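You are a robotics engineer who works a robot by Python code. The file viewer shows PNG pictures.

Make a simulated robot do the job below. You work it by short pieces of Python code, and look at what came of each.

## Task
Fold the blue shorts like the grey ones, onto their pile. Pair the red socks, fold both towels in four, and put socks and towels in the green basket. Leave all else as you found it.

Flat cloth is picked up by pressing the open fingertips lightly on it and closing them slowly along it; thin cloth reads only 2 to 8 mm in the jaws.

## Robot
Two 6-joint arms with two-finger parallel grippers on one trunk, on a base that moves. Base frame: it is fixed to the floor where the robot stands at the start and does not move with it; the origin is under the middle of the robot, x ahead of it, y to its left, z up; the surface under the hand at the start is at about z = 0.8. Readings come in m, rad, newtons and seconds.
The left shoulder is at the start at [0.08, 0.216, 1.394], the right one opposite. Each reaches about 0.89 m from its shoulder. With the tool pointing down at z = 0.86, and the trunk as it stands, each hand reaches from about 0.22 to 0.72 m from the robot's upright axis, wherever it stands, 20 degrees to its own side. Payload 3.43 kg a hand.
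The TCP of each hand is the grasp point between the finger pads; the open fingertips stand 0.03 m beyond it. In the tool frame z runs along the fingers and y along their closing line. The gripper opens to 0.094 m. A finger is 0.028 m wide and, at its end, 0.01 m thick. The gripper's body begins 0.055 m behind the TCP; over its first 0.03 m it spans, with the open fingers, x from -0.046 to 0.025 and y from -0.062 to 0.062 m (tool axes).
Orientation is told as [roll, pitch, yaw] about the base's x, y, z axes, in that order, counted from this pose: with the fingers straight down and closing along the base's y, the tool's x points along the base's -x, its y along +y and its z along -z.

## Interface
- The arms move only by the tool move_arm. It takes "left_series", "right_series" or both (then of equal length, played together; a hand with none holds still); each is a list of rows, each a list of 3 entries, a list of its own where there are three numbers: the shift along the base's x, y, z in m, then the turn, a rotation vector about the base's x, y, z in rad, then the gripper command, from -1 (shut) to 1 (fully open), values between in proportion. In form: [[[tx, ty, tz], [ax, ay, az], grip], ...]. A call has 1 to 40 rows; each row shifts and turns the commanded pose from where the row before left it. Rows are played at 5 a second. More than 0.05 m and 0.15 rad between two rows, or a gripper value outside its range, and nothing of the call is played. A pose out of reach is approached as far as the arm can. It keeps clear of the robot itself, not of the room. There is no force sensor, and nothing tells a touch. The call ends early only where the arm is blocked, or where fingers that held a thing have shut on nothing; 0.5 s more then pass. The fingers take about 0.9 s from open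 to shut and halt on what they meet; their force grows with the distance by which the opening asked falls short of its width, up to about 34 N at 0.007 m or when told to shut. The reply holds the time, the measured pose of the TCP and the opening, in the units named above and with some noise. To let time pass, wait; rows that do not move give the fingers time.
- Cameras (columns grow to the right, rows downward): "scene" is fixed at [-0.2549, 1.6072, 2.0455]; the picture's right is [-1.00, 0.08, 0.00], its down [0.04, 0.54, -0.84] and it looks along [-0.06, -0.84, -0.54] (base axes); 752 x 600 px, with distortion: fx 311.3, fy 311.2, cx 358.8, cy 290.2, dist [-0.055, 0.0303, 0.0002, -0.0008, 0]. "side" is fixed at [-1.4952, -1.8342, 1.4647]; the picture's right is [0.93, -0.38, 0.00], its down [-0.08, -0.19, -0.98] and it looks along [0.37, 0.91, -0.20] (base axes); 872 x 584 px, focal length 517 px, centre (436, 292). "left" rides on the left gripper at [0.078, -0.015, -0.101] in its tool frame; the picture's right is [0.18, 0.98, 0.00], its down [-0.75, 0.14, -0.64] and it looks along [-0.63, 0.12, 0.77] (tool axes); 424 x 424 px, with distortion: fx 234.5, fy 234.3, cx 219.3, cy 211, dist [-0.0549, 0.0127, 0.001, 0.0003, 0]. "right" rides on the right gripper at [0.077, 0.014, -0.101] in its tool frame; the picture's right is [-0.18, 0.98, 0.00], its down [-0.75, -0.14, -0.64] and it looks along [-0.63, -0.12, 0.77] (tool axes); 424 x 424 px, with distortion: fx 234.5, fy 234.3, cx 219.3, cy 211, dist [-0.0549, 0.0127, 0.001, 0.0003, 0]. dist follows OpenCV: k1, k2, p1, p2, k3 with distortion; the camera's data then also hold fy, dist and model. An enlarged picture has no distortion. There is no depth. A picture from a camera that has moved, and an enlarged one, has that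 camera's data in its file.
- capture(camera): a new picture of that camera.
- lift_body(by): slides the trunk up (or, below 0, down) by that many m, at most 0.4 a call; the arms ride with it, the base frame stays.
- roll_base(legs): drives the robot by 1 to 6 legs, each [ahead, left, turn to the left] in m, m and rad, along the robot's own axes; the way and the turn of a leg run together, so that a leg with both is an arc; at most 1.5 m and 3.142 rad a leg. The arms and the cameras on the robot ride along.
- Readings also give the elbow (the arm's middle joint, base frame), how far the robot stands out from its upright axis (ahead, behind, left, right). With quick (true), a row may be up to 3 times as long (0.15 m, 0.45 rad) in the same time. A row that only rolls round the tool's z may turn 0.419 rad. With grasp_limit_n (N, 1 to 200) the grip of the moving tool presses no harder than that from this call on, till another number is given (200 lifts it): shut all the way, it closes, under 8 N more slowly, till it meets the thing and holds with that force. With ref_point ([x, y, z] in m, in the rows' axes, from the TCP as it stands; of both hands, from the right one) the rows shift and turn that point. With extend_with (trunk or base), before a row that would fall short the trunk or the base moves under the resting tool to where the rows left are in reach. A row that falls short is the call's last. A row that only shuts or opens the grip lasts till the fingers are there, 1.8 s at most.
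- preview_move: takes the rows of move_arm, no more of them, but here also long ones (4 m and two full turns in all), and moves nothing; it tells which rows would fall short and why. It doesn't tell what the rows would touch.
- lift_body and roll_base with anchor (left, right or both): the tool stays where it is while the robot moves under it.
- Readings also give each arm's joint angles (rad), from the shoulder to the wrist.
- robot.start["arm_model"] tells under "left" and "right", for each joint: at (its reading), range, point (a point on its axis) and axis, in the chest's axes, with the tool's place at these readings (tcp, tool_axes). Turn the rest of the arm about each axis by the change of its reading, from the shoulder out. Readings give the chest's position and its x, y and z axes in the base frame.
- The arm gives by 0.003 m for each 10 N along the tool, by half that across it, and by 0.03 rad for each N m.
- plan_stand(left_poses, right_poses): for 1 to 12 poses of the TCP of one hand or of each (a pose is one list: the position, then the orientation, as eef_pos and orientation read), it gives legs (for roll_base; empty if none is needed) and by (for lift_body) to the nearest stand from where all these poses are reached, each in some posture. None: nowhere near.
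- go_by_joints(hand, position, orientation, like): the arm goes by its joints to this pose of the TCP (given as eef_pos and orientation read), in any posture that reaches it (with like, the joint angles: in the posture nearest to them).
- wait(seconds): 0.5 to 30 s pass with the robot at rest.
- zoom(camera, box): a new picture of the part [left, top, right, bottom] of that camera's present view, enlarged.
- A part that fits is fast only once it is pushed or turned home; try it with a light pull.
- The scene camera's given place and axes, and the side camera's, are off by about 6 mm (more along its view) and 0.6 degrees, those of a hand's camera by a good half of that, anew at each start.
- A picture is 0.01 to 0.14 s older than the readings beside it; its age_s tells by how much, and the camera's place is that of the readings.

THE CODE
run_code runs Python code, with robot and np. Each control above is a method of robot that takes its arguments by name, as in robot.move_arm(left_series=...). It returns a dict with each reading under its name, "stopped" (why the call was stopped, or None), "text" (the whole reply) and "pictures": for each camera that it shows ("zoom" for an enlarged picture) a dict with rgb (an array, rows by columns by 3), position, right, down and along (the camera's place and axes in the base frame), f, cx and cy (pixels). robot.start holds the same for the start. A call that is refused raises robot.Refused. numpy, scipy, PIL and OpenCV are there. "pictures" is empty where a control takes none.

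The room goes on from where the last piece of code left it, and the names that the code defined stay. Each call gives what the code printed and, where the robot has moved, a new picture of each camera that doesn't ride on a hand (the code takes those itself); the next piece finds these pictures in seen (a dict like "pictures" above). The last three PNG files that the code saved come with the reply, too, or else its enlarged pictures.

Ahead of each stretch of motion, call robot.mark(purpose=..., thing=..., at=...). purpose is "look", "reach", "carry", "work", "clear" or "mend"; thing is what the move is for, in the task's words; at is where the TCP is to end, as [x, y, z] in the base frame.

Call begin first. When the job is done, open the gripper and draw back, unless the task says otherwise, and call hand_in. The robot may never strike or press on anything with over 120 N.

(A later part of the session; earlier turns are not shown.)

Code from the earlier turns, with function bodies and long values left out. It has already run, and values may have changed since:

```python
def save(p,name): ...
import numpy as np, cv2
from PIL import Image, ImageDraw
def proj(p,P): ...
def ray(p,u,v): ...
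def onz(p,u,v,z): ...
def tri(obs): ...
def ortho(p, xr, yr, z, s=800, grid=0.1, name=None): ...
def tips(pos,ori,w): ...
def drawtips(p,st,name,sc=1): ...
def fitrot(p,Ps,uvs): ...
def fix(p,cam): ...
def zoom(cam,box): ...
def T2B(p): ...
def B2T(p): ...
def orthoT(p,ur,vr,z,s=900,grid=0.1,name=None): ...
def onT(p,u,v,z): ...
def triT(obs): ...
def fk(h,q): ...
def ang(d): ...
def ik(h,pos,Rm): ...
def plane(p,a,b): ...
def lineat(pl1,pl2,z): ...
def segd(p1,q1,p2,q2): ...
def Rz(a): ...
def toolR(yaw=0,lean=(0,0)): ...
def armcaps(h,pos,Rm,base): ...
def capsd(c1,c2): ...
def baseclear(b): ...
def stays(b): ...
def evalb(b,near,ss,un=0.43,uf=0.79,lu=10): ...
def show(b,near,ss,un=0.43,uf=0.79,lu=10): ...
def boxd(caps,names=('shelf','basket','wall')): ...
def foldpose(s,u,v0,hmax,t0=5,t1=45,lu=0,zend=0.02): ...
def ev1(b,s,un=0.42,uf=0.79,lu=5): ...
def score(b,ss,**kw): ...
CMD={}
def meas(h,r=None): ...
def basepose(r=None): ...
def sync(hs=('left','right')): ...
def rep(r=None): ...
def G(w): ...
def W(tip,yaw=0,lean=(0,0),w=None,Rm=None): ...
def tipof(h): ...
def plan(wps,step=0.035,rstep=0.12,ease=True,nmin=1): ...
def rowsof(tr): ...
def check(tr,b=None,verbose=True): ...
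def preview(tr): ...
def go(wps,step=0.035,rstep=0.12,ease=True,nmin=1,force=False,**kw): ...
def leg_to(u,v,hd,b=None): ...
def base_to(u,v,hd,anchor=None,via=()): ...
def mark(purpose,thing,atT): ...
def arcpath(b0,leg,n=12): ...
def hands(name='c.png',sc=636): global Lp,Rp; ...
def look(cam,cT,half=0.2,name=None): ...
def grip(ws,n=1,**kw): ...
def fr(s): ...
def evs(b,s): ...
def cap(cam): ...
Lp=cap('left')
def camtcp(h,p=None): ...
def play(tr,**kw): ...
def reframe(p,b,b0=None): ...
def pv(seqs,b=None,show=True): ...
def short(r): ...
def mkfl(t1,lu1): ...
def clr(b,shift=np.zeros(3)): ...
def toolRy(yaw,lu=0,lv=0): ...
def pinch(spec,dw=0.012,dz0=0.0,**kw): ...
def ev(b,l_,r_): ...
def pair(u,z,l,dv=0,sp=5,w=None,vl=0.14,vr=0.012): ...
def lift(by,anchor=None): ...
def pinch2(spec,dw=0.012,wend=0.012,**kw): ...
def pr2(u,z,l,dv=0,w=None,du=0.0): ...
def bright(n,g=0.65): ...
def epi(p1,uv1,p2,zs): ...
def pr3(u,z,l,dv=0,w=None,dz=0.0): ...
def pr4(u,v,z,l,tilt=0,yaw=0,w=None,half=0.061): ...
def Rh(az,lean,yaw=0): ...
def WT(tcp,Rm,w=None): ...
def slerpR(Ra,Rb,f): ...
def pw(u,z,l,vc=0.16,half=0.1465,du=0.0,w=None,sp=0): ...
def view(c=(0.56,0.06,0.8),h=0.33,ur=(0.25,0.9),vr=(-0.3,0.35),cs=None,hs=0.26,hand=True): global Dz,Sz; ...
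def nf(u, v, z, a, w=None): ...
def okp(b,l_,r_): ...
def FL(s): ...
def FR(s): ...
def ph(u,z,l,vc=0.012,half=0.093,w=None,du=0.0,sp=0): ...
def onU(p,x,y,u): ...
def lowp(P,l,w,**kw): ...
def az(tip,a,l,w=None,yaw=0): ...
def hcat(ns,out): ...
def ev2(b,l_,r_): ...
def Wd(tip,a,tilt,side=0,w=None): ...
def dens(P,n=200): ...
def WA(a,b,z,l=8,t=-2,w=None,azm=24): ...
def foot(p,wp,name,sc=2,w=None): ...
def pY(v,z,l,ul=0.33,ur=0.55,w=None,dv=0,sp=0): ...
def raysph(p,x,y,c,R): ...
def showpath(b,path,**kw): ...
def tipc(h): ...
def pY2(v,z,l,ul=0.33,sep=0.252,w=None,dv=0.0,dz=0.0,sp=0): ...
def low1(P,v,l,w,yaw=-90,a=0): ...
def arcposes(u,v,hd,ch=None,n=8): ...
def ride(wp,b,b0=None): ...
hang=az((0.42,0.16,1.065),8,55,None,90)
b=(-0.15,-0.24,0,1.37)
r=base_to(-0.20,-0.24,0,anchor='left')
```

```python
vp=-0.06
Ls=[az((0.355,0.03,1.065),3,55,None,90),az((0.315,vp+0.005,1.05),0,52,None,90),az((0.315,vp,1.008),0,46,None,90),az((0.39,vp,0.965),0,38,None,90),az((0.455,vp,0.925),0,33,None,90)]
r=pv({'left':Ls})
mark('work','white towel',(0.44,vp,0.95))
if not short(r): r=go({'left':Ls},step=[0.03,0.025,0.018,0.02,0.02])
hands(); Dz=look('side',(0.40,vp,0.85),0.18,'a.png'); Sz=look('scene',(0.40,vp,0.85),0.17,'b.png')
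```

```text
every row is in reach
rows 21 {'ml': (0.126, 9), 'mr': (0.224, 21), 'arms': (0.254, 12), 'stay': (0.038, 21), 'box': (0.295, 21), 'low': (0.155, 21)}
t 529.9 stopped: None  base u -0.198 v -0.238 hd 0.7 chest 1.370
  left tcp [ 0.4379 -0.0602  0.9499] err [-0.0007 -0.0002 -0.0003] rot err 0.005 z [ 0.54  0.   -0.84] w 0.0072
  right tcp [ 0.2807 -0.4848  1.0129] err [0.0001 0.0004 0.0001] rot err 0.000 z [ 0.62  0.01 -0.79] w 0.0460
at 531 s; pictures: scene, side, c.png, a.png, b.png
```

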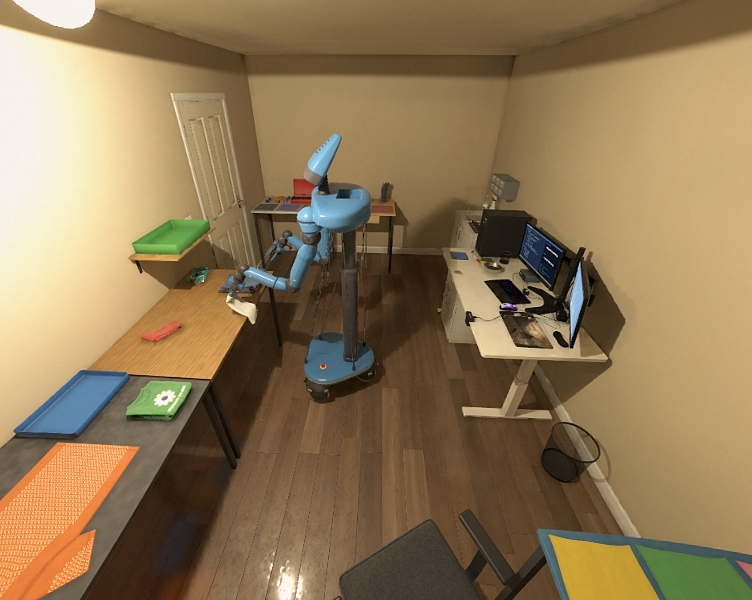

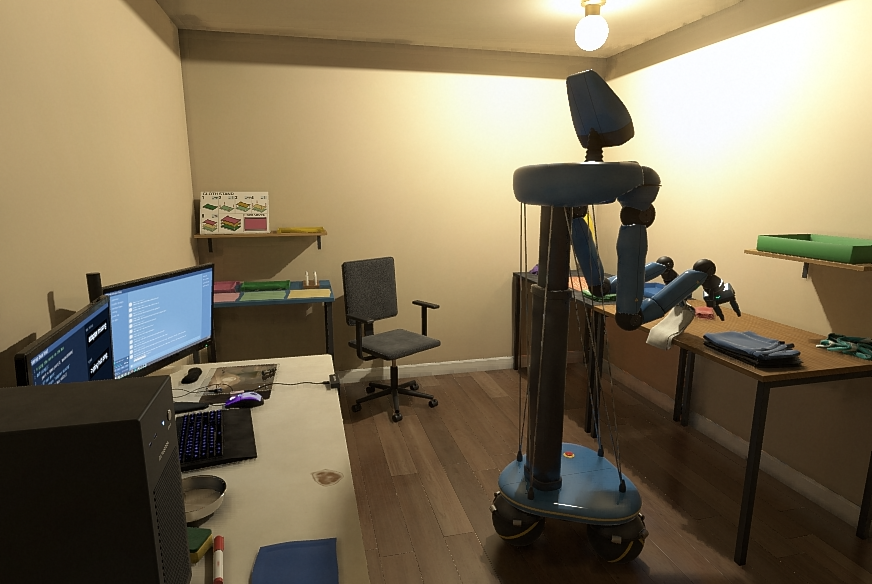

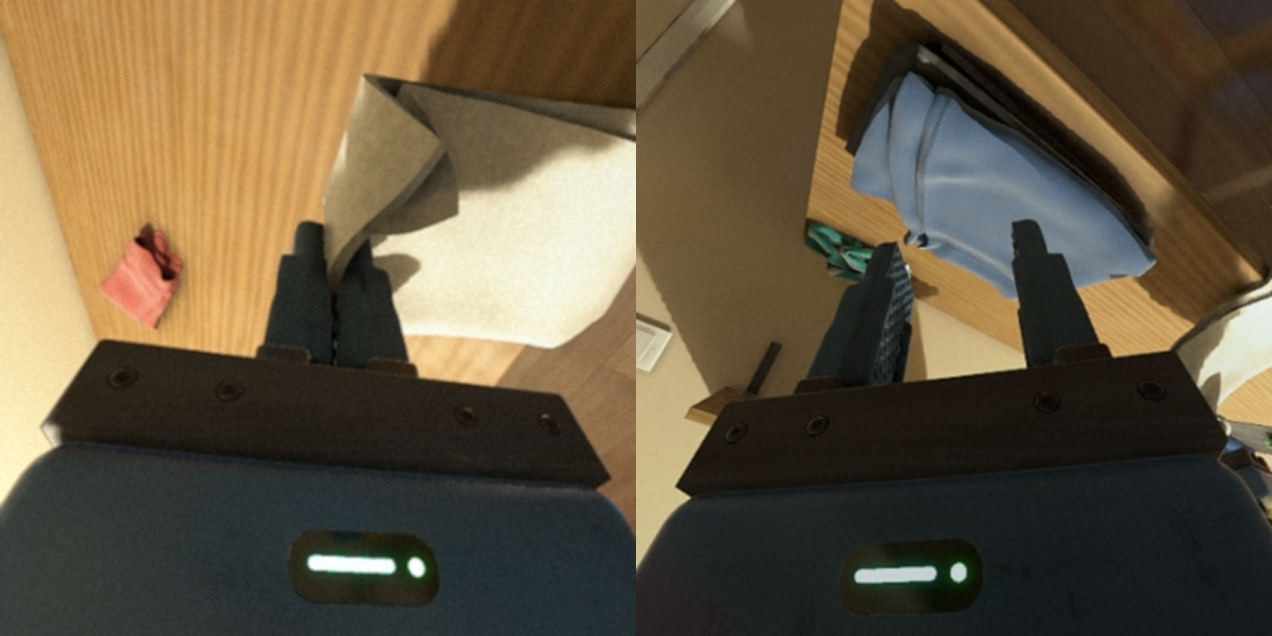

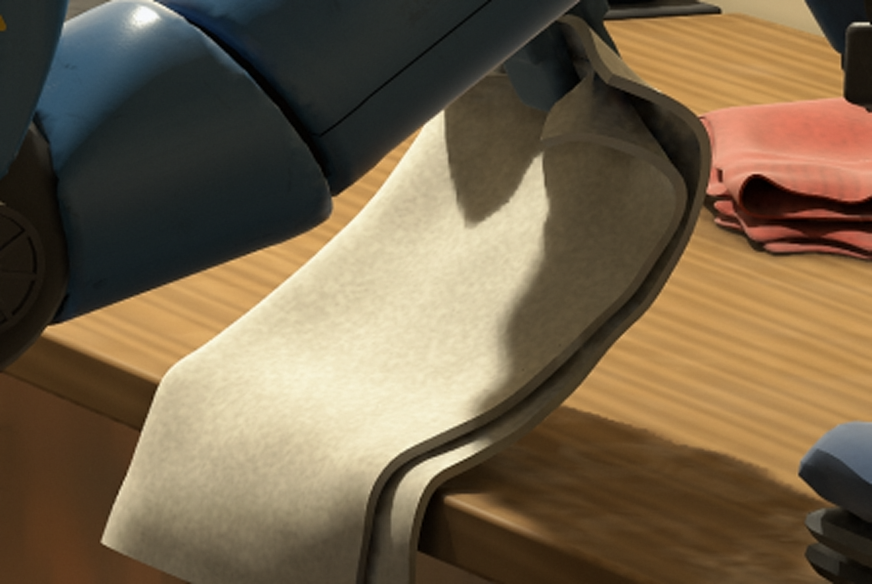

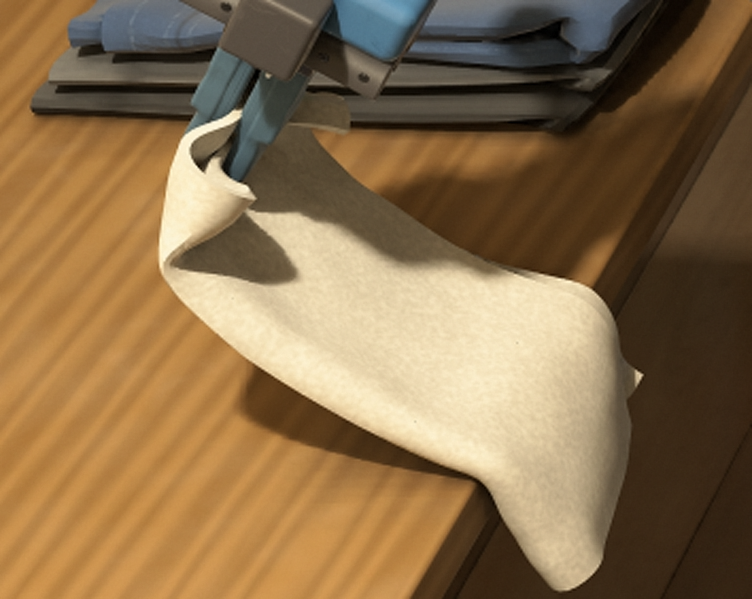

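```python
Ls=[az((0.495,vp,0.908),0,25,None,90),az((0.522,vp,0.89),0,20,None,90)]
r=go({'left':Ls},step=0.018)
hands(); Dz=look('side',(0.40,vp,0.83),0.18,'a.png'); Sz=look('scene',(0.40,vp,0.83),0.17,'b.png')
```

```text
rows 6 {'ml': (0.508, 6), 'mr': (0.223, 6), 'arms': (0.3, 0), 'stay': (0.037, 0), 'box': (0.226, 6), 'low': (0.14, 6)}
t 532.9 stopped: None  base u -0.198 v -0.238 hd 0.7 chest 1.370
  left tcp [ 0.5109 -0.0601  0.9183] err [-0.0008 -0.0001  0.0001] rot err 0.007 z [ 0.34 -0.   -0.94] w 0.0072
  right tcp [ 0.2808 -0.4848  1.0128] err [0.0002 0.0004 0.    ] rot err 0.000 z [ 0.62  0.01 -0.79] w 0.0460
at 534 s; pictures: scene, side, c.png, a.png, b.png
```

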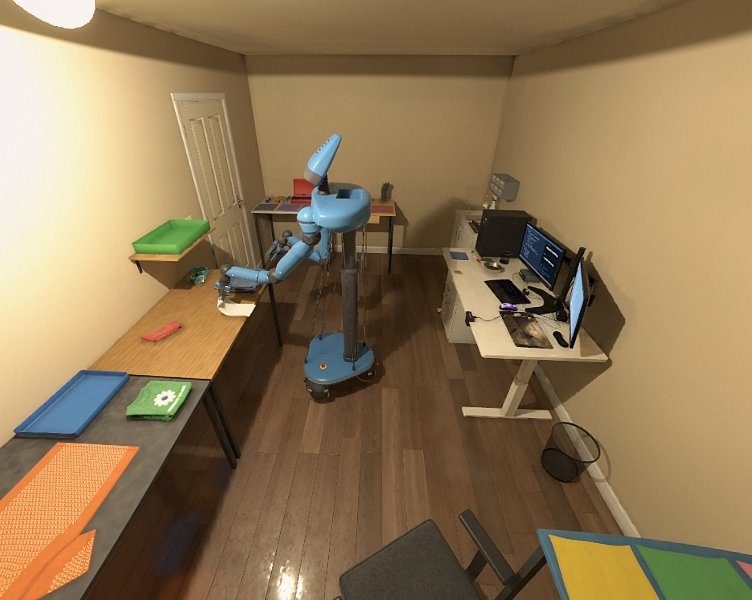

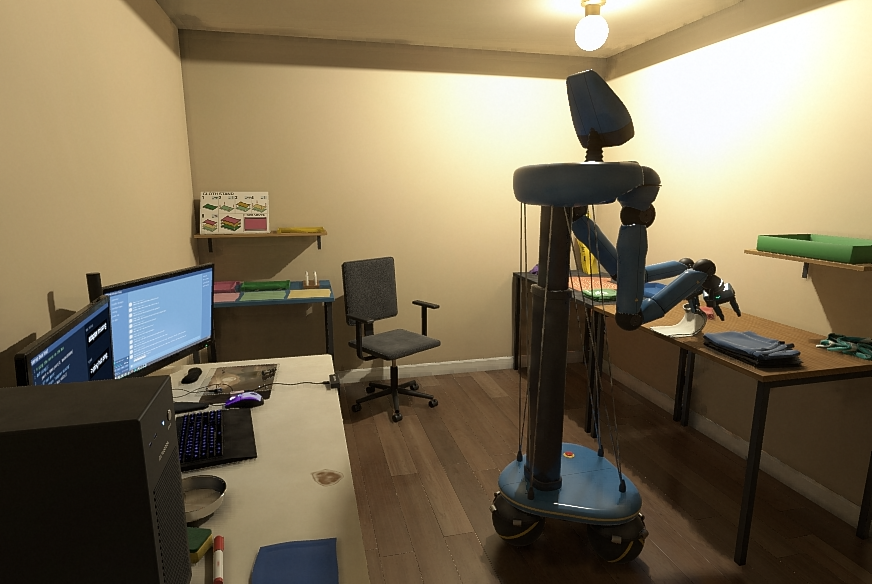

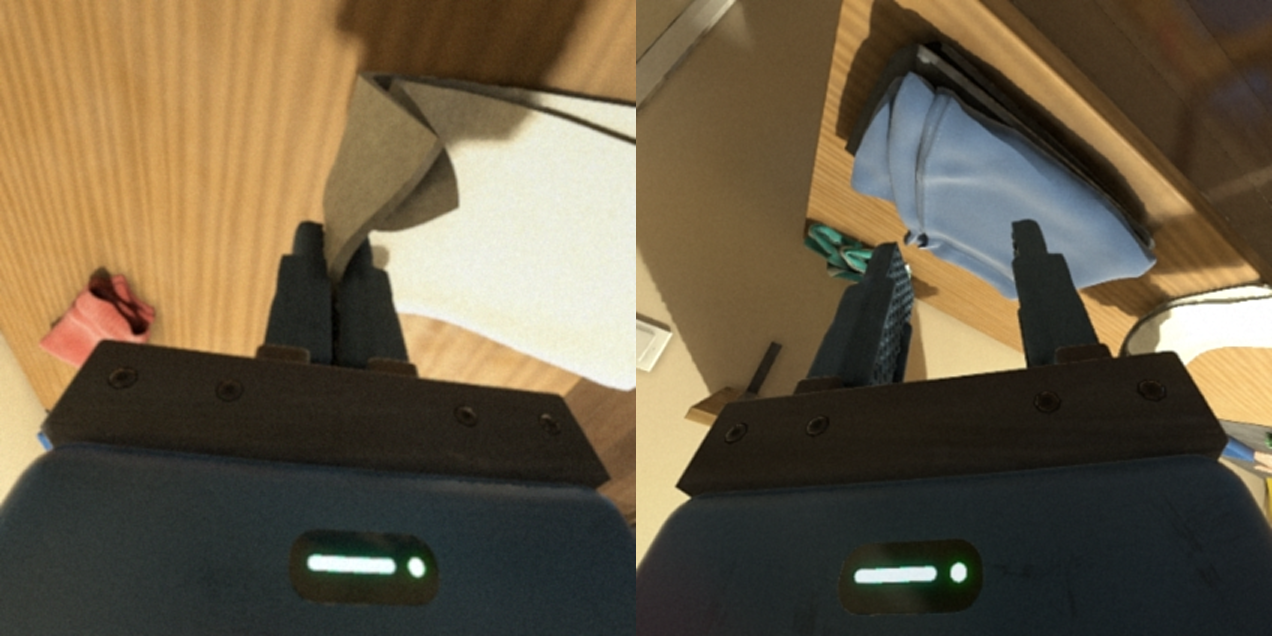

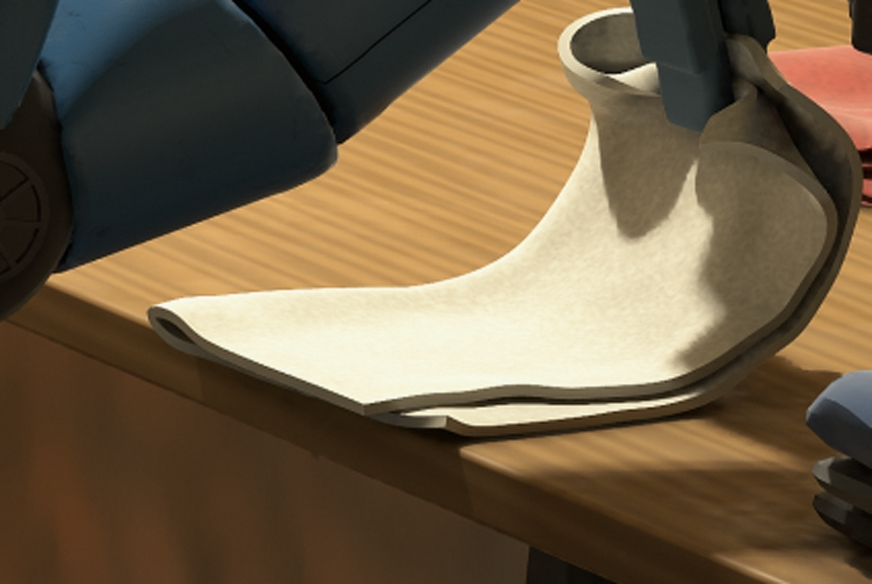

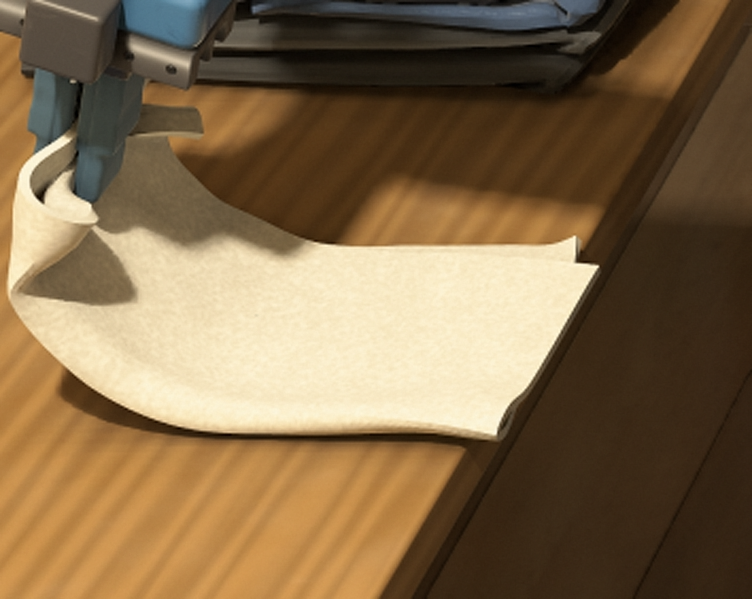

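```python
c1=triT([(Sz,598,266),(Dz,364,406)]); c2=triT([(Sz,577,238),(Dz,447,420)]); c3=triT([(Sz,498,437),(Dz,152,318)]); print(c1,c2,c3)
print([onT(Sz,*q,0.806) for q in [(598,266),(498,437),(330,245),(230,428)]])
Ls=[az((0.47,vp,0.906),0,36,None,90),az((0.41,vp,0.895),0,56,None,90),az((0.372,vp,0.868),0,72,None,90)]
r=go({'left':Ls},step=0.02,rstep=0.12)
hands(); Dz=look('side',(0.39,vp,0.83),0.15,'a.png'); Sz=look('scene',(0.39,vp,0.83),0.15,'b.png')
```

```text
(array([ 0.3252, -0.1183,  0.8084]), array([0.0006, 0.0006])) (array([ 0.3426, -0.1402,  0.8079]), array([0.0002, 0.0002])) (array([0.3275, 0.0054, 0.8074]), array([0.0002, 0.0002]))
[array([ 0.3273, -0.1222,  0.806 ]), array([0.3282, 0.0039, 0.806 ]), array([ 0.4541, -0.1309,  0.806 ]), array([0.4452, 0.0046, 0.806 ])]
rows 11 {'ml': (0.508, 0), 'mr': (0.223, 11), 'arms': (0.274, 8), 'stay': (0.037, 0), 'box': (0.226, 0), 'low': (0.07, 11)}
t 536.7 stopped: None  base u -0.198 v -0.238 hd 0.7 chest 1.370
  left tcp [ 0.3423 -0.0608  0.8768] err [-0.0012 -0.0008 -0.0005] rot err 0.003 z [ 0.95  0.   -0.31] w 0.0072
  right tcp [ 0.2807 -0.4849  1.0129] err [0.0002 0.0003 0.0001] rot err 0.000 z [ 0.62  0.01 -0.79] w 0.0460
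at 537 s; pictures: scene, side, c.png, a.png, b.png
```

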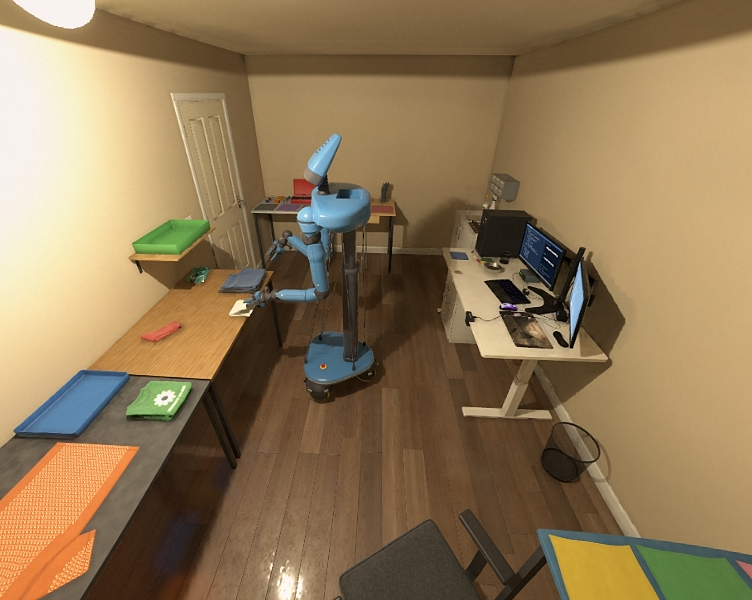

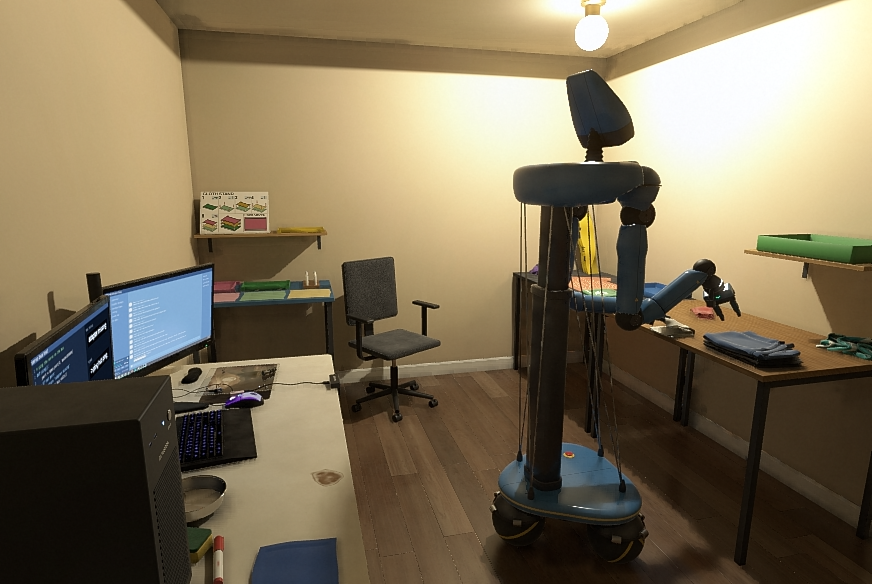

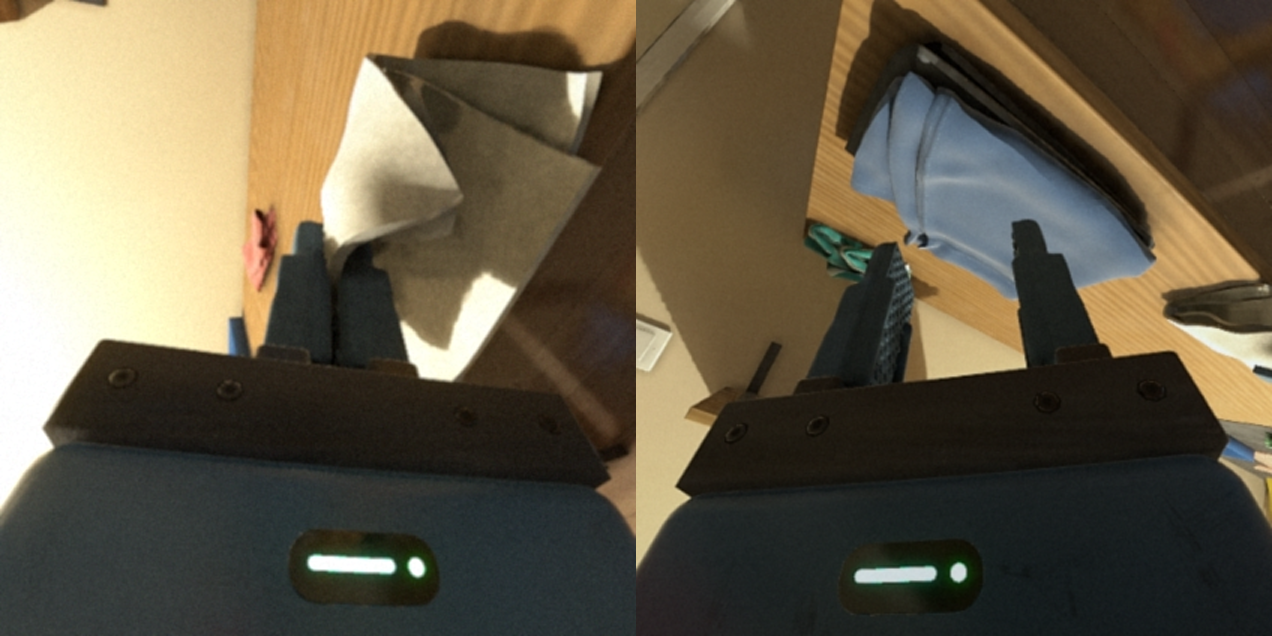

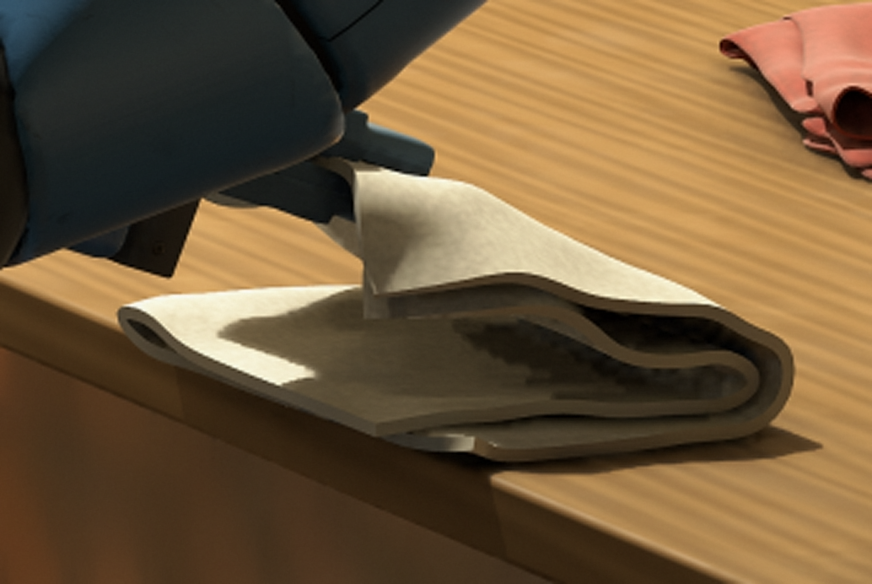

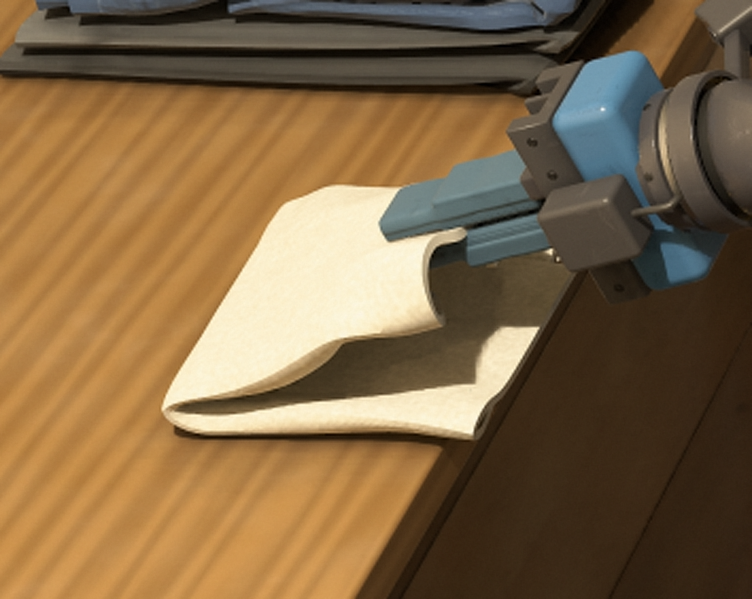

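```python
r=go({'left':[az((0.364,vp-0.001,0.85),0,73,None,90),az((0.360,vp-0.002,0.834),0,73,None,90)]},step=0.012)
hands(); Dz=look('side',(0.39,vp,0.83),0.15,'a.png'); Sz=look('scene',(0.39,vp,0.83),0.15,'b.png')
```

```text
rows 5 {'ml': (0.312, 5), 'mr': (0.223, 5), 'arms': (0.282, 0), 'stay': (0.037, 0), 'box': (0.446, 0), 'low': (0.066, 5)}
t 538.8 stopped: None  base u -0.198 v -0.238 hd 0.7 chest 1.370
  left tcp [ 0.3306 -0.0618  0.8431] err [-0.0007  0.0002  0.0003] rot err 0.004 z [ 0.96  0.   -0.3 ] w 0.0072
  right tcp [ 0.2806 -0.4848  1.0129] err [0.     0.0004 0.0001] rot err 0.000 z [ 0.62  0.01 -0.79] w 0.0460
at 539 s; pictures: scene, side, c.png, a.png, b.png
```

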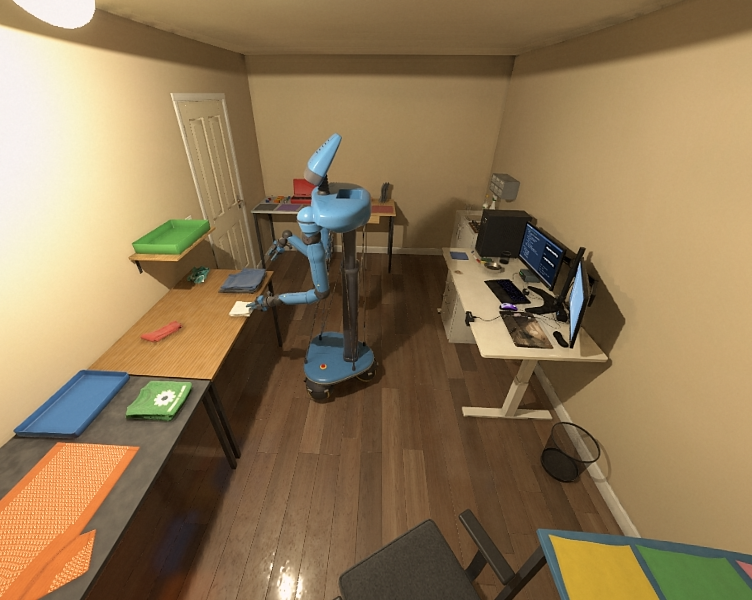

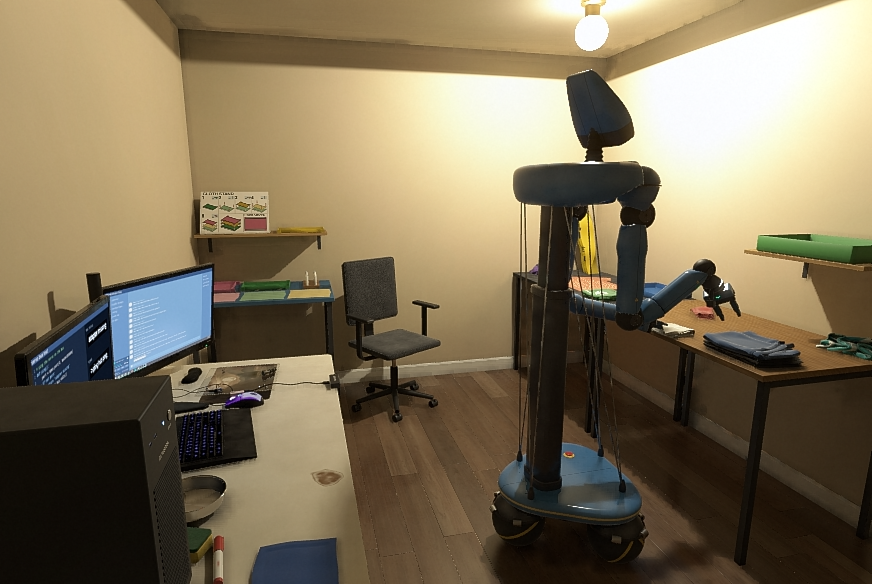

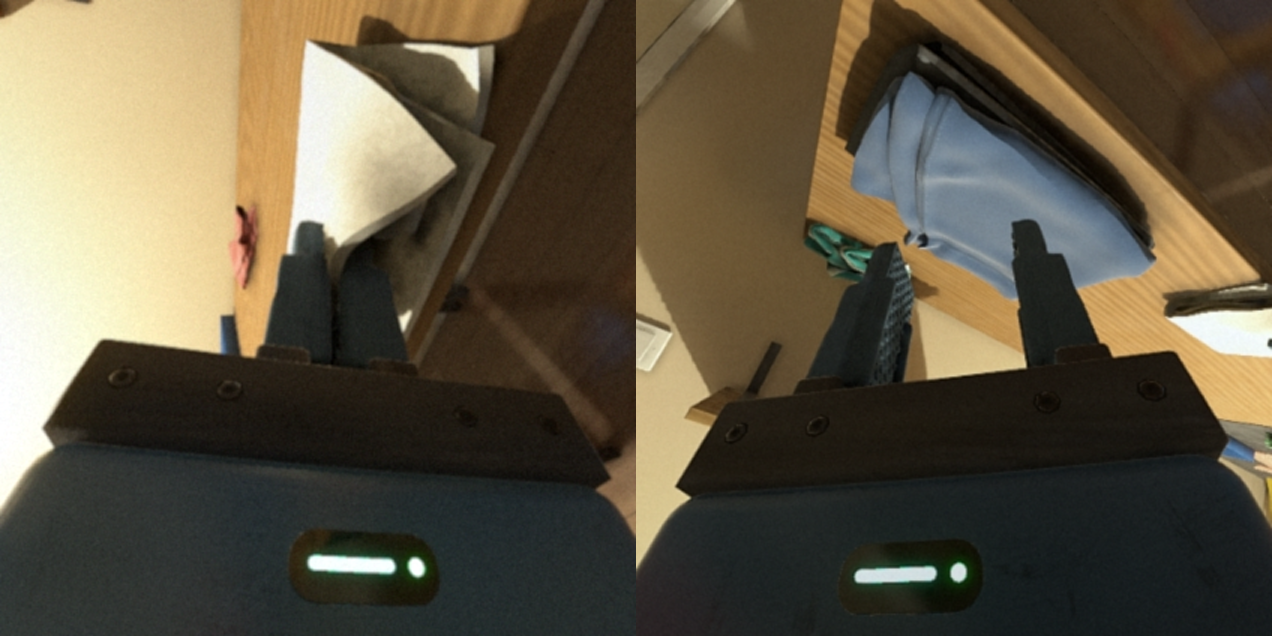

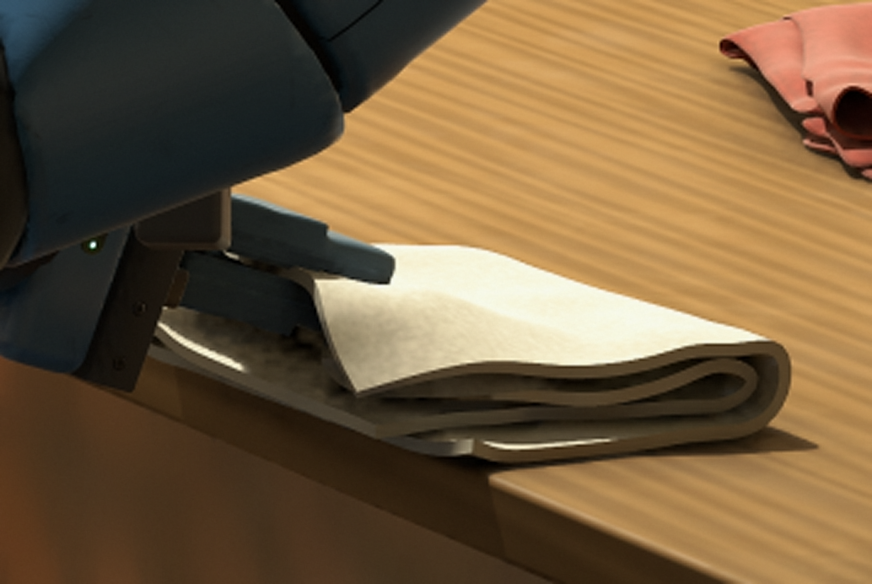

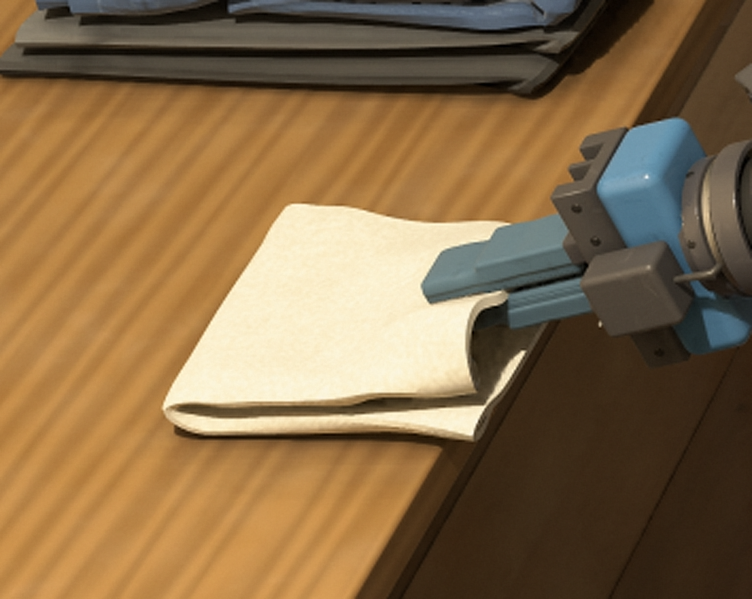

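```python
Lz1=zoom('left',[200,60,350,210]); Image.fromarray(cv2.resize(Lz1['rgb'],(848,848),interpolation=cv2.INTER_CUBIC)).save('a.png'); bright('a.png',0.55)
Dz=look('side',(0.34,-0.10,0.82),0.07,'b.png'); bright('b.png',0.5)
Rz1=zoom('right',[340,160,424,244]); Image.fromarray(cv2.resize(Rz1['rgb'],(636,636),interpolation=cv2.INTER_CUBIC)).save('c.png'); bright('c.png',0.6)
```

```text
at 539 s; pictures: a.png, b.png, c.png
```

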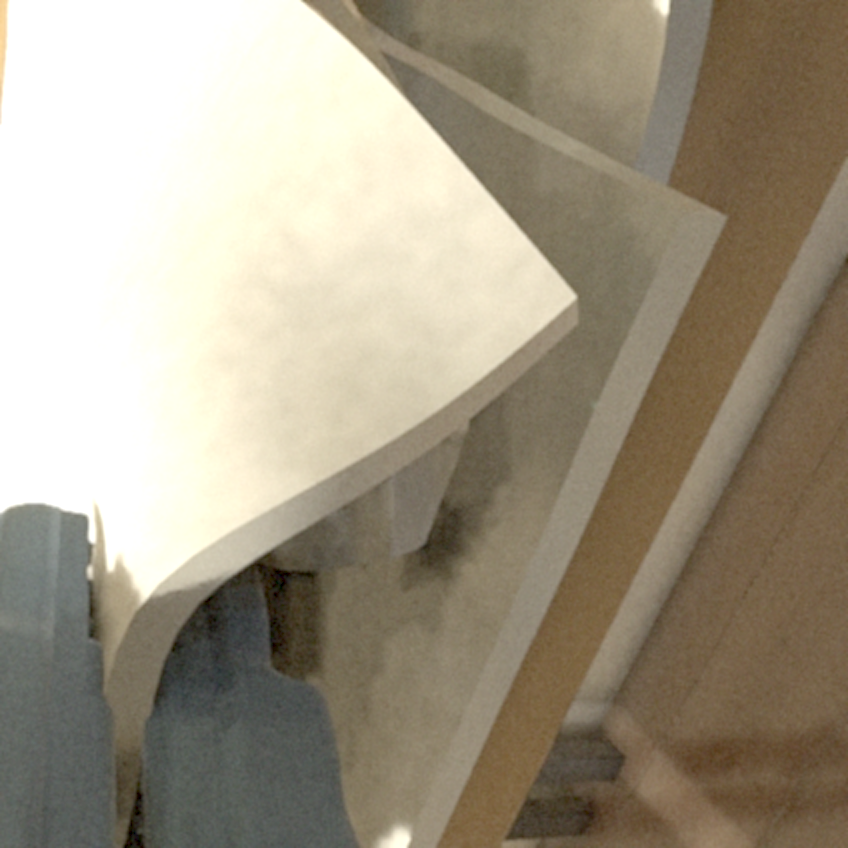

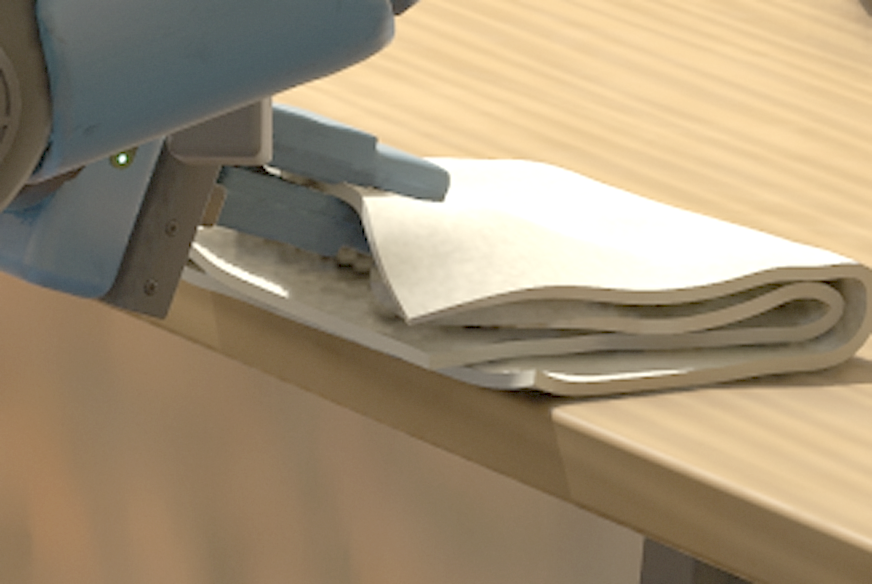

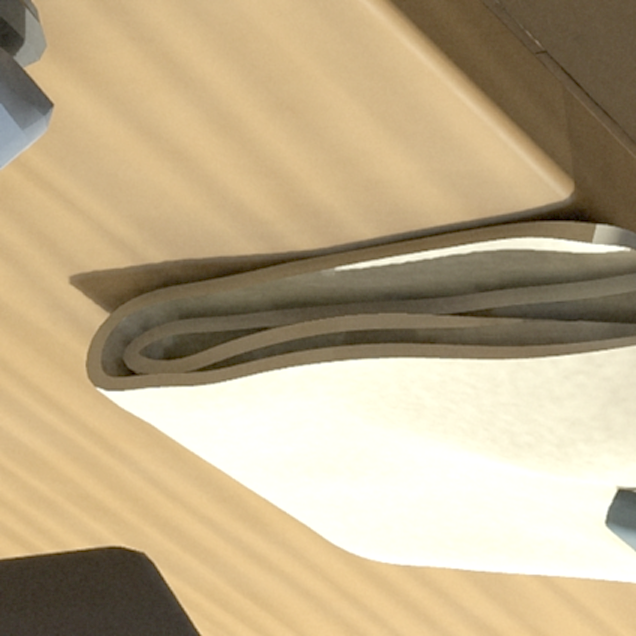

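```python
mark('clear','white towel',(0.26,-0.12,0.85))
r=play({'left':[CMD['left'],az((0.360,vp-0.002,0.8365),0,73,0.022,90)]})
r=grip({'left':0.022})
r=go({'left':[az((0.358,vp-0.03,0.8365),0,73,None,90),az((0.345,vp-0.055,0.8365),0,73,None,90),az((0.30,vp-0.062,0.84),0,73,None,90)]},step=0.014)
hands(); Dz=look('side',(0.37,vp,0.82),0.12,'a.png'); bright('a.png',0.6); Sz=look('scene',(0.39,vp,0.83),0.15,'b.png')
```

```text
t 540.2 stopped: None  base u -0.198 v -0.238 hd 0.7 chest 1.370
  left tcp [ 0.3305 -0.0617  0.8455] err [-0.0008  0.0003  0.0002] rot err 0.005 z [ 0.95  0.   -0.3 ] w 0.0220
  right tcp [ 0.2806 -0.4848  1.0129] err [0.     0.0004 0.0001] rot err 0.000 z [ 0.62  0.01 -0.79] w 0.0460
t 540.4 stopped: None  base u -0.198 v -0.238 hd 0.7 chest 1.370
  left tcp [ 0.3306 -0.0618  0.8455] err [-0.0007  0.0002  0.0002] rot err 0.005 z [ 0.95  0.   -0.3 ] w 0.0220
  right tcp [ 0.2806 -0.4848  1.0129] err [0.     0.0004 0.0001] rot err 0.000 z [ 0.62  0.01 -0.79] w 0.0460
rows 9 {'ml': (-0.043, 9), 'mr': (0.223, 9), 'arms': (0.242, 8), 'stay': (0.037, 0), 'box': (0.446, 0), 'low': (0.066, 0)}
Traceback (most recent call last):
  File "code204", line 4, in <module>
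    r=go({'left':[az((0.358,vp-0.03,0.8365),0,73,None,90),az((0.345,vp-0.055,0.8365),0,73,None,90),az((0.30,vp-0.062,0.84),0,73,None,90)]},step=0.014)
  File "code21", line 90, in go
    raise RuntimeError('not played')
RuntimeError: not played
at 540 s; pictures: scene, side
```

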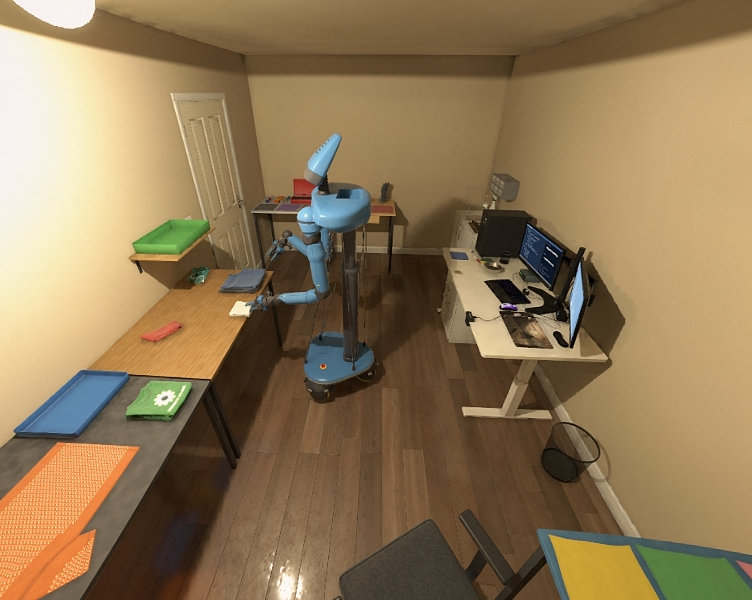

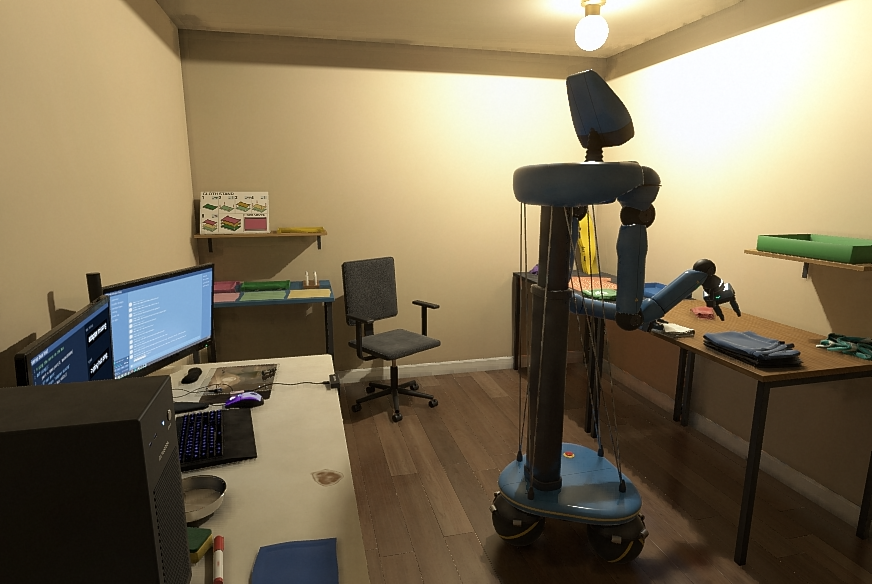

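```python
def qs(h,wp,b=None):
    b=b or basepose(); Rb=Rz(b[2]); s=ik(h,Rb.T@(wp[0]-[b[0],b[1],b[3]]),Rb.T@wp[1])
    return None if s is None else (s['q'].round(2),round(s['marg'],2),round(s['D'],3))
for l in (73,68,63):
    print(l,[qs('left',az(p,0,l,None,90)) for p in [(0.358,vp-0.03,0.8365),(0.345,vp-0.055,0.8365),(0.30,vp-0.062,0.84)]])
```

```text
73 [(array([-0.27, -0.21,  1.57,  1.21,  0.27, -2.85]), 0.15, 0.534), (array([-0.38, -0.22,  1.58,  1.29,  0.37, -2.96]), 0.04, 0.532), (array([-0.48, -0.33,  1.68,  1.35,  0.46, -3.04]), -0.04, 0.511)]
68 [(array([-0.27, -0.21,  1.63,  0.77,  0.34, -2.41]), 0.59, 0.521), (array([-0.37, -0.22,  1.64,  0.93,  0.42, -2.6 ]), 0.4, 0.518), (array([-0.47, -0.33,  1.74,  1.04,  0.49, -2.74]), 0.26, 0.496)]
63 [(array([-0.26, -0.2 ,  1.68,  0.52,  0.45, -2.16]), 0.84, 0.509), (array([-0.36, -0.21,  1.7 ,  0.68,  0.51, -2.35]), 0.65, 0.507), (array([-0.45, -0.32,  1.79,  0.79,  0.56, -2.49]), 0.51, 0.484)]
at 540 s; pictures: none, as the robot has not moved
```

```python
r=go({'left':[az((0.358,vp-0.03,0.8365),0,70,None,90),az((0.345,vp-0.055,0.8365),0,68,None,90),az((0.30,vp-0.062,0.842),0,66,None,90)]},step=0.014)
hands(); Dz=look('side',(0.37,vp,0.82),0.12,'a.png'); bright('a.png',0.6); Sz=look('scene',(0.39,vp,0.83),0.15,'b.png')
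```

```text
rows 9 {'ml': (0.353, 0), 'mr': (0.223, 9), 'arms': (0.233, 9), 'stay': (0.037, 0), 'box': (0.446, 0), 'low': (0.066, 0)}
t 542.5 stopped: None  base u -0.198 v -0.238 hd 0.7 chest 1.370
  left tcp [ 0.2716 -0.122   0.8546] err [-0.001  -0.      0.0004] rot err 0.007 z [ 0.92 -0.   -0.4 ] w 0.0220
  right tcp [ 0.2803 -0.4848  1.0131] err [-0.0003  0.0005  0.0003] rot err 0.000 z [ 0.62  0.01 -0.79] w 0.0460
at 543 s; pictures: scene, side, c.png, a.png, b.png
```

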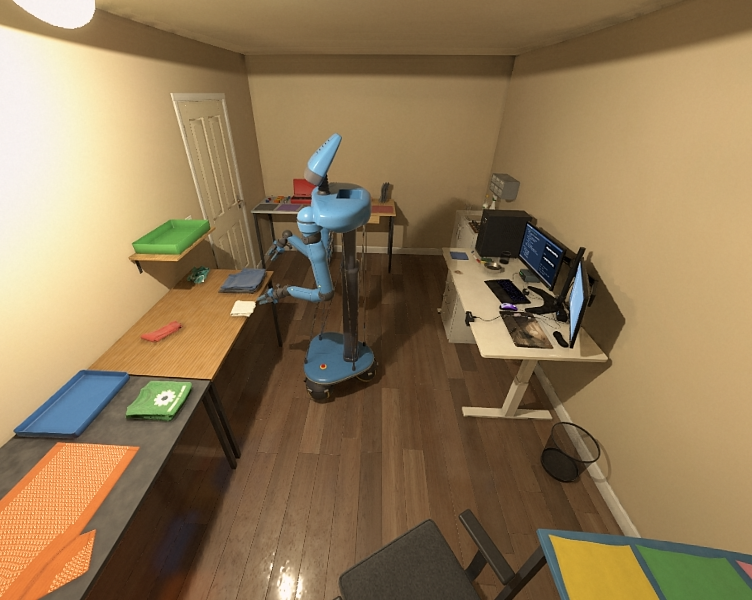

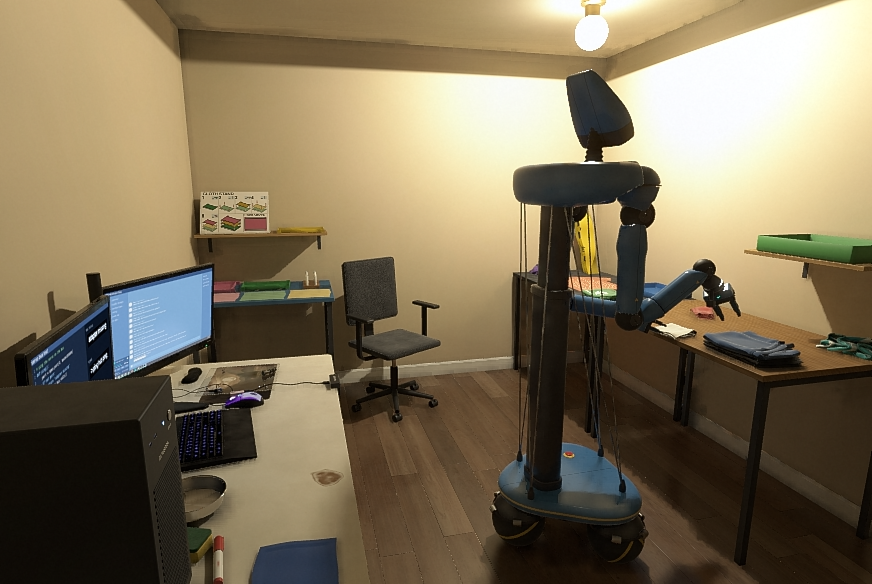

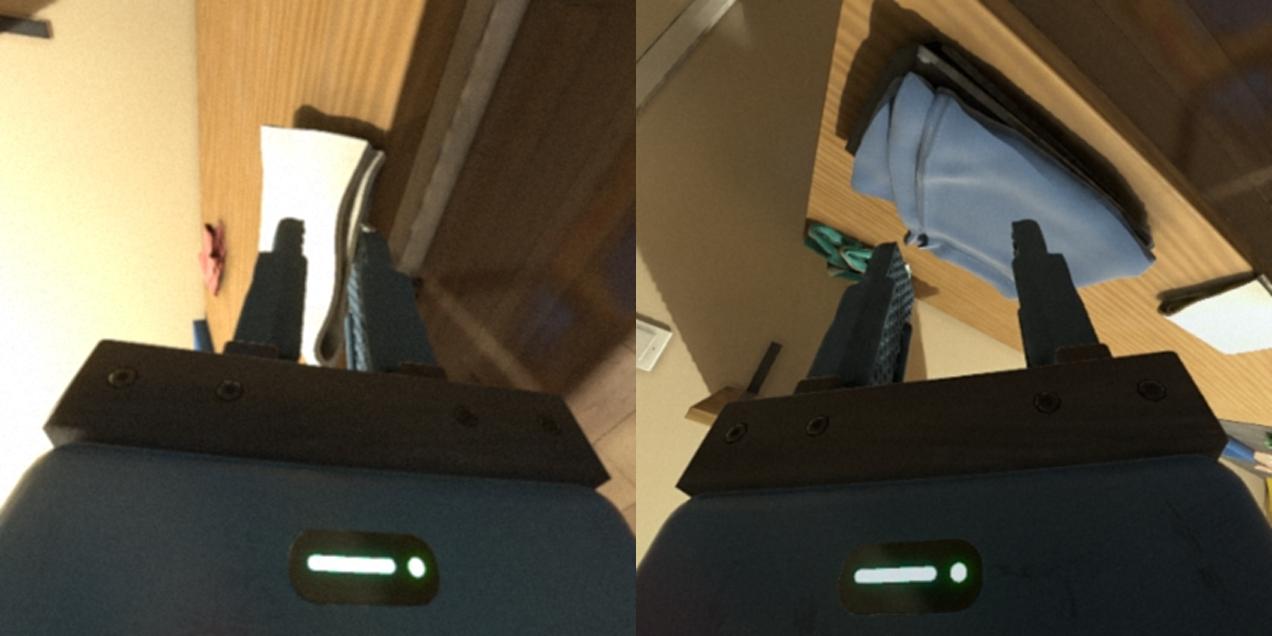

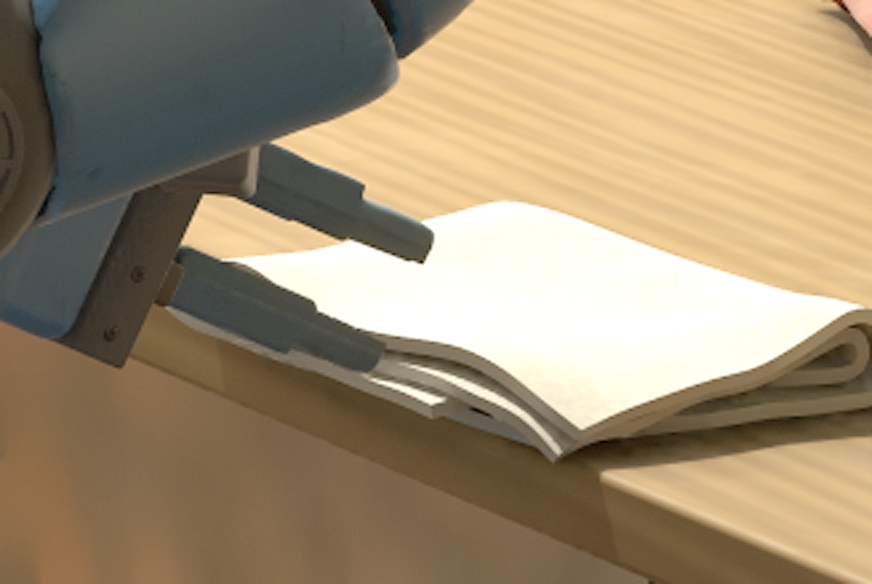

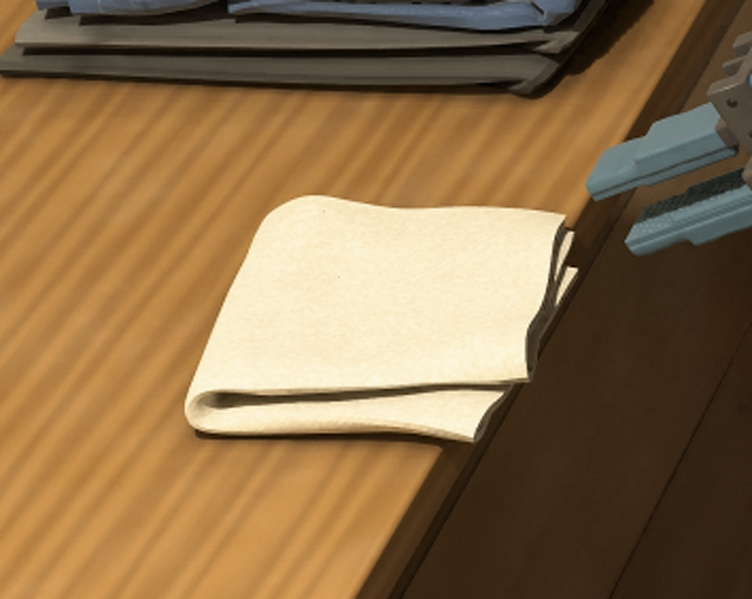

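```python
print('top R',triT([(Sz,566,215),(Dz,582,431),(Lp,368/1.5,141/1.5)]))
print('2nd R',triT([(Sz,575,232),(Dz,556,460),(Lp,385/1.5,152/1.5)]))
print('3rd R',triT([(Sz,578,268),(Dz,433,406)]))
print('top L',triT([(Sz,528,381),(Lp,316/1.5,360/1.5)]),onT(Sz,528,381,0.825))
print('low L',onT(Sz,475,440,0.803))
Sz=look('scene',(0.39,vp,0.83),0.15); orthoT(Sz,(0.28,0.52),(-0.2,0.06),0.815,3000,0.02,'a.png')
```

```text
top R (array([ 0.3423, -0.1595,  0.8083]), array([0.0015, 0.0023, 0.0025]))
2nd R (array([ 0.3379, -0.1565,  0.8   ]), array([0.0017, 0.0026, 0.0024]))
3rd R (array([ 0.3242, -0.119 ,  0.8066]), array([0.0004, 0.0004]))
top L (array([ 0.3181, -0.0286,  0.8163]), array([0.0053, 0.0053])) [ 0.3067 -0.0117  0.825 ]
low L [0.329  0.0025 0.803 ]
at 543 s; pictures: a.png
```

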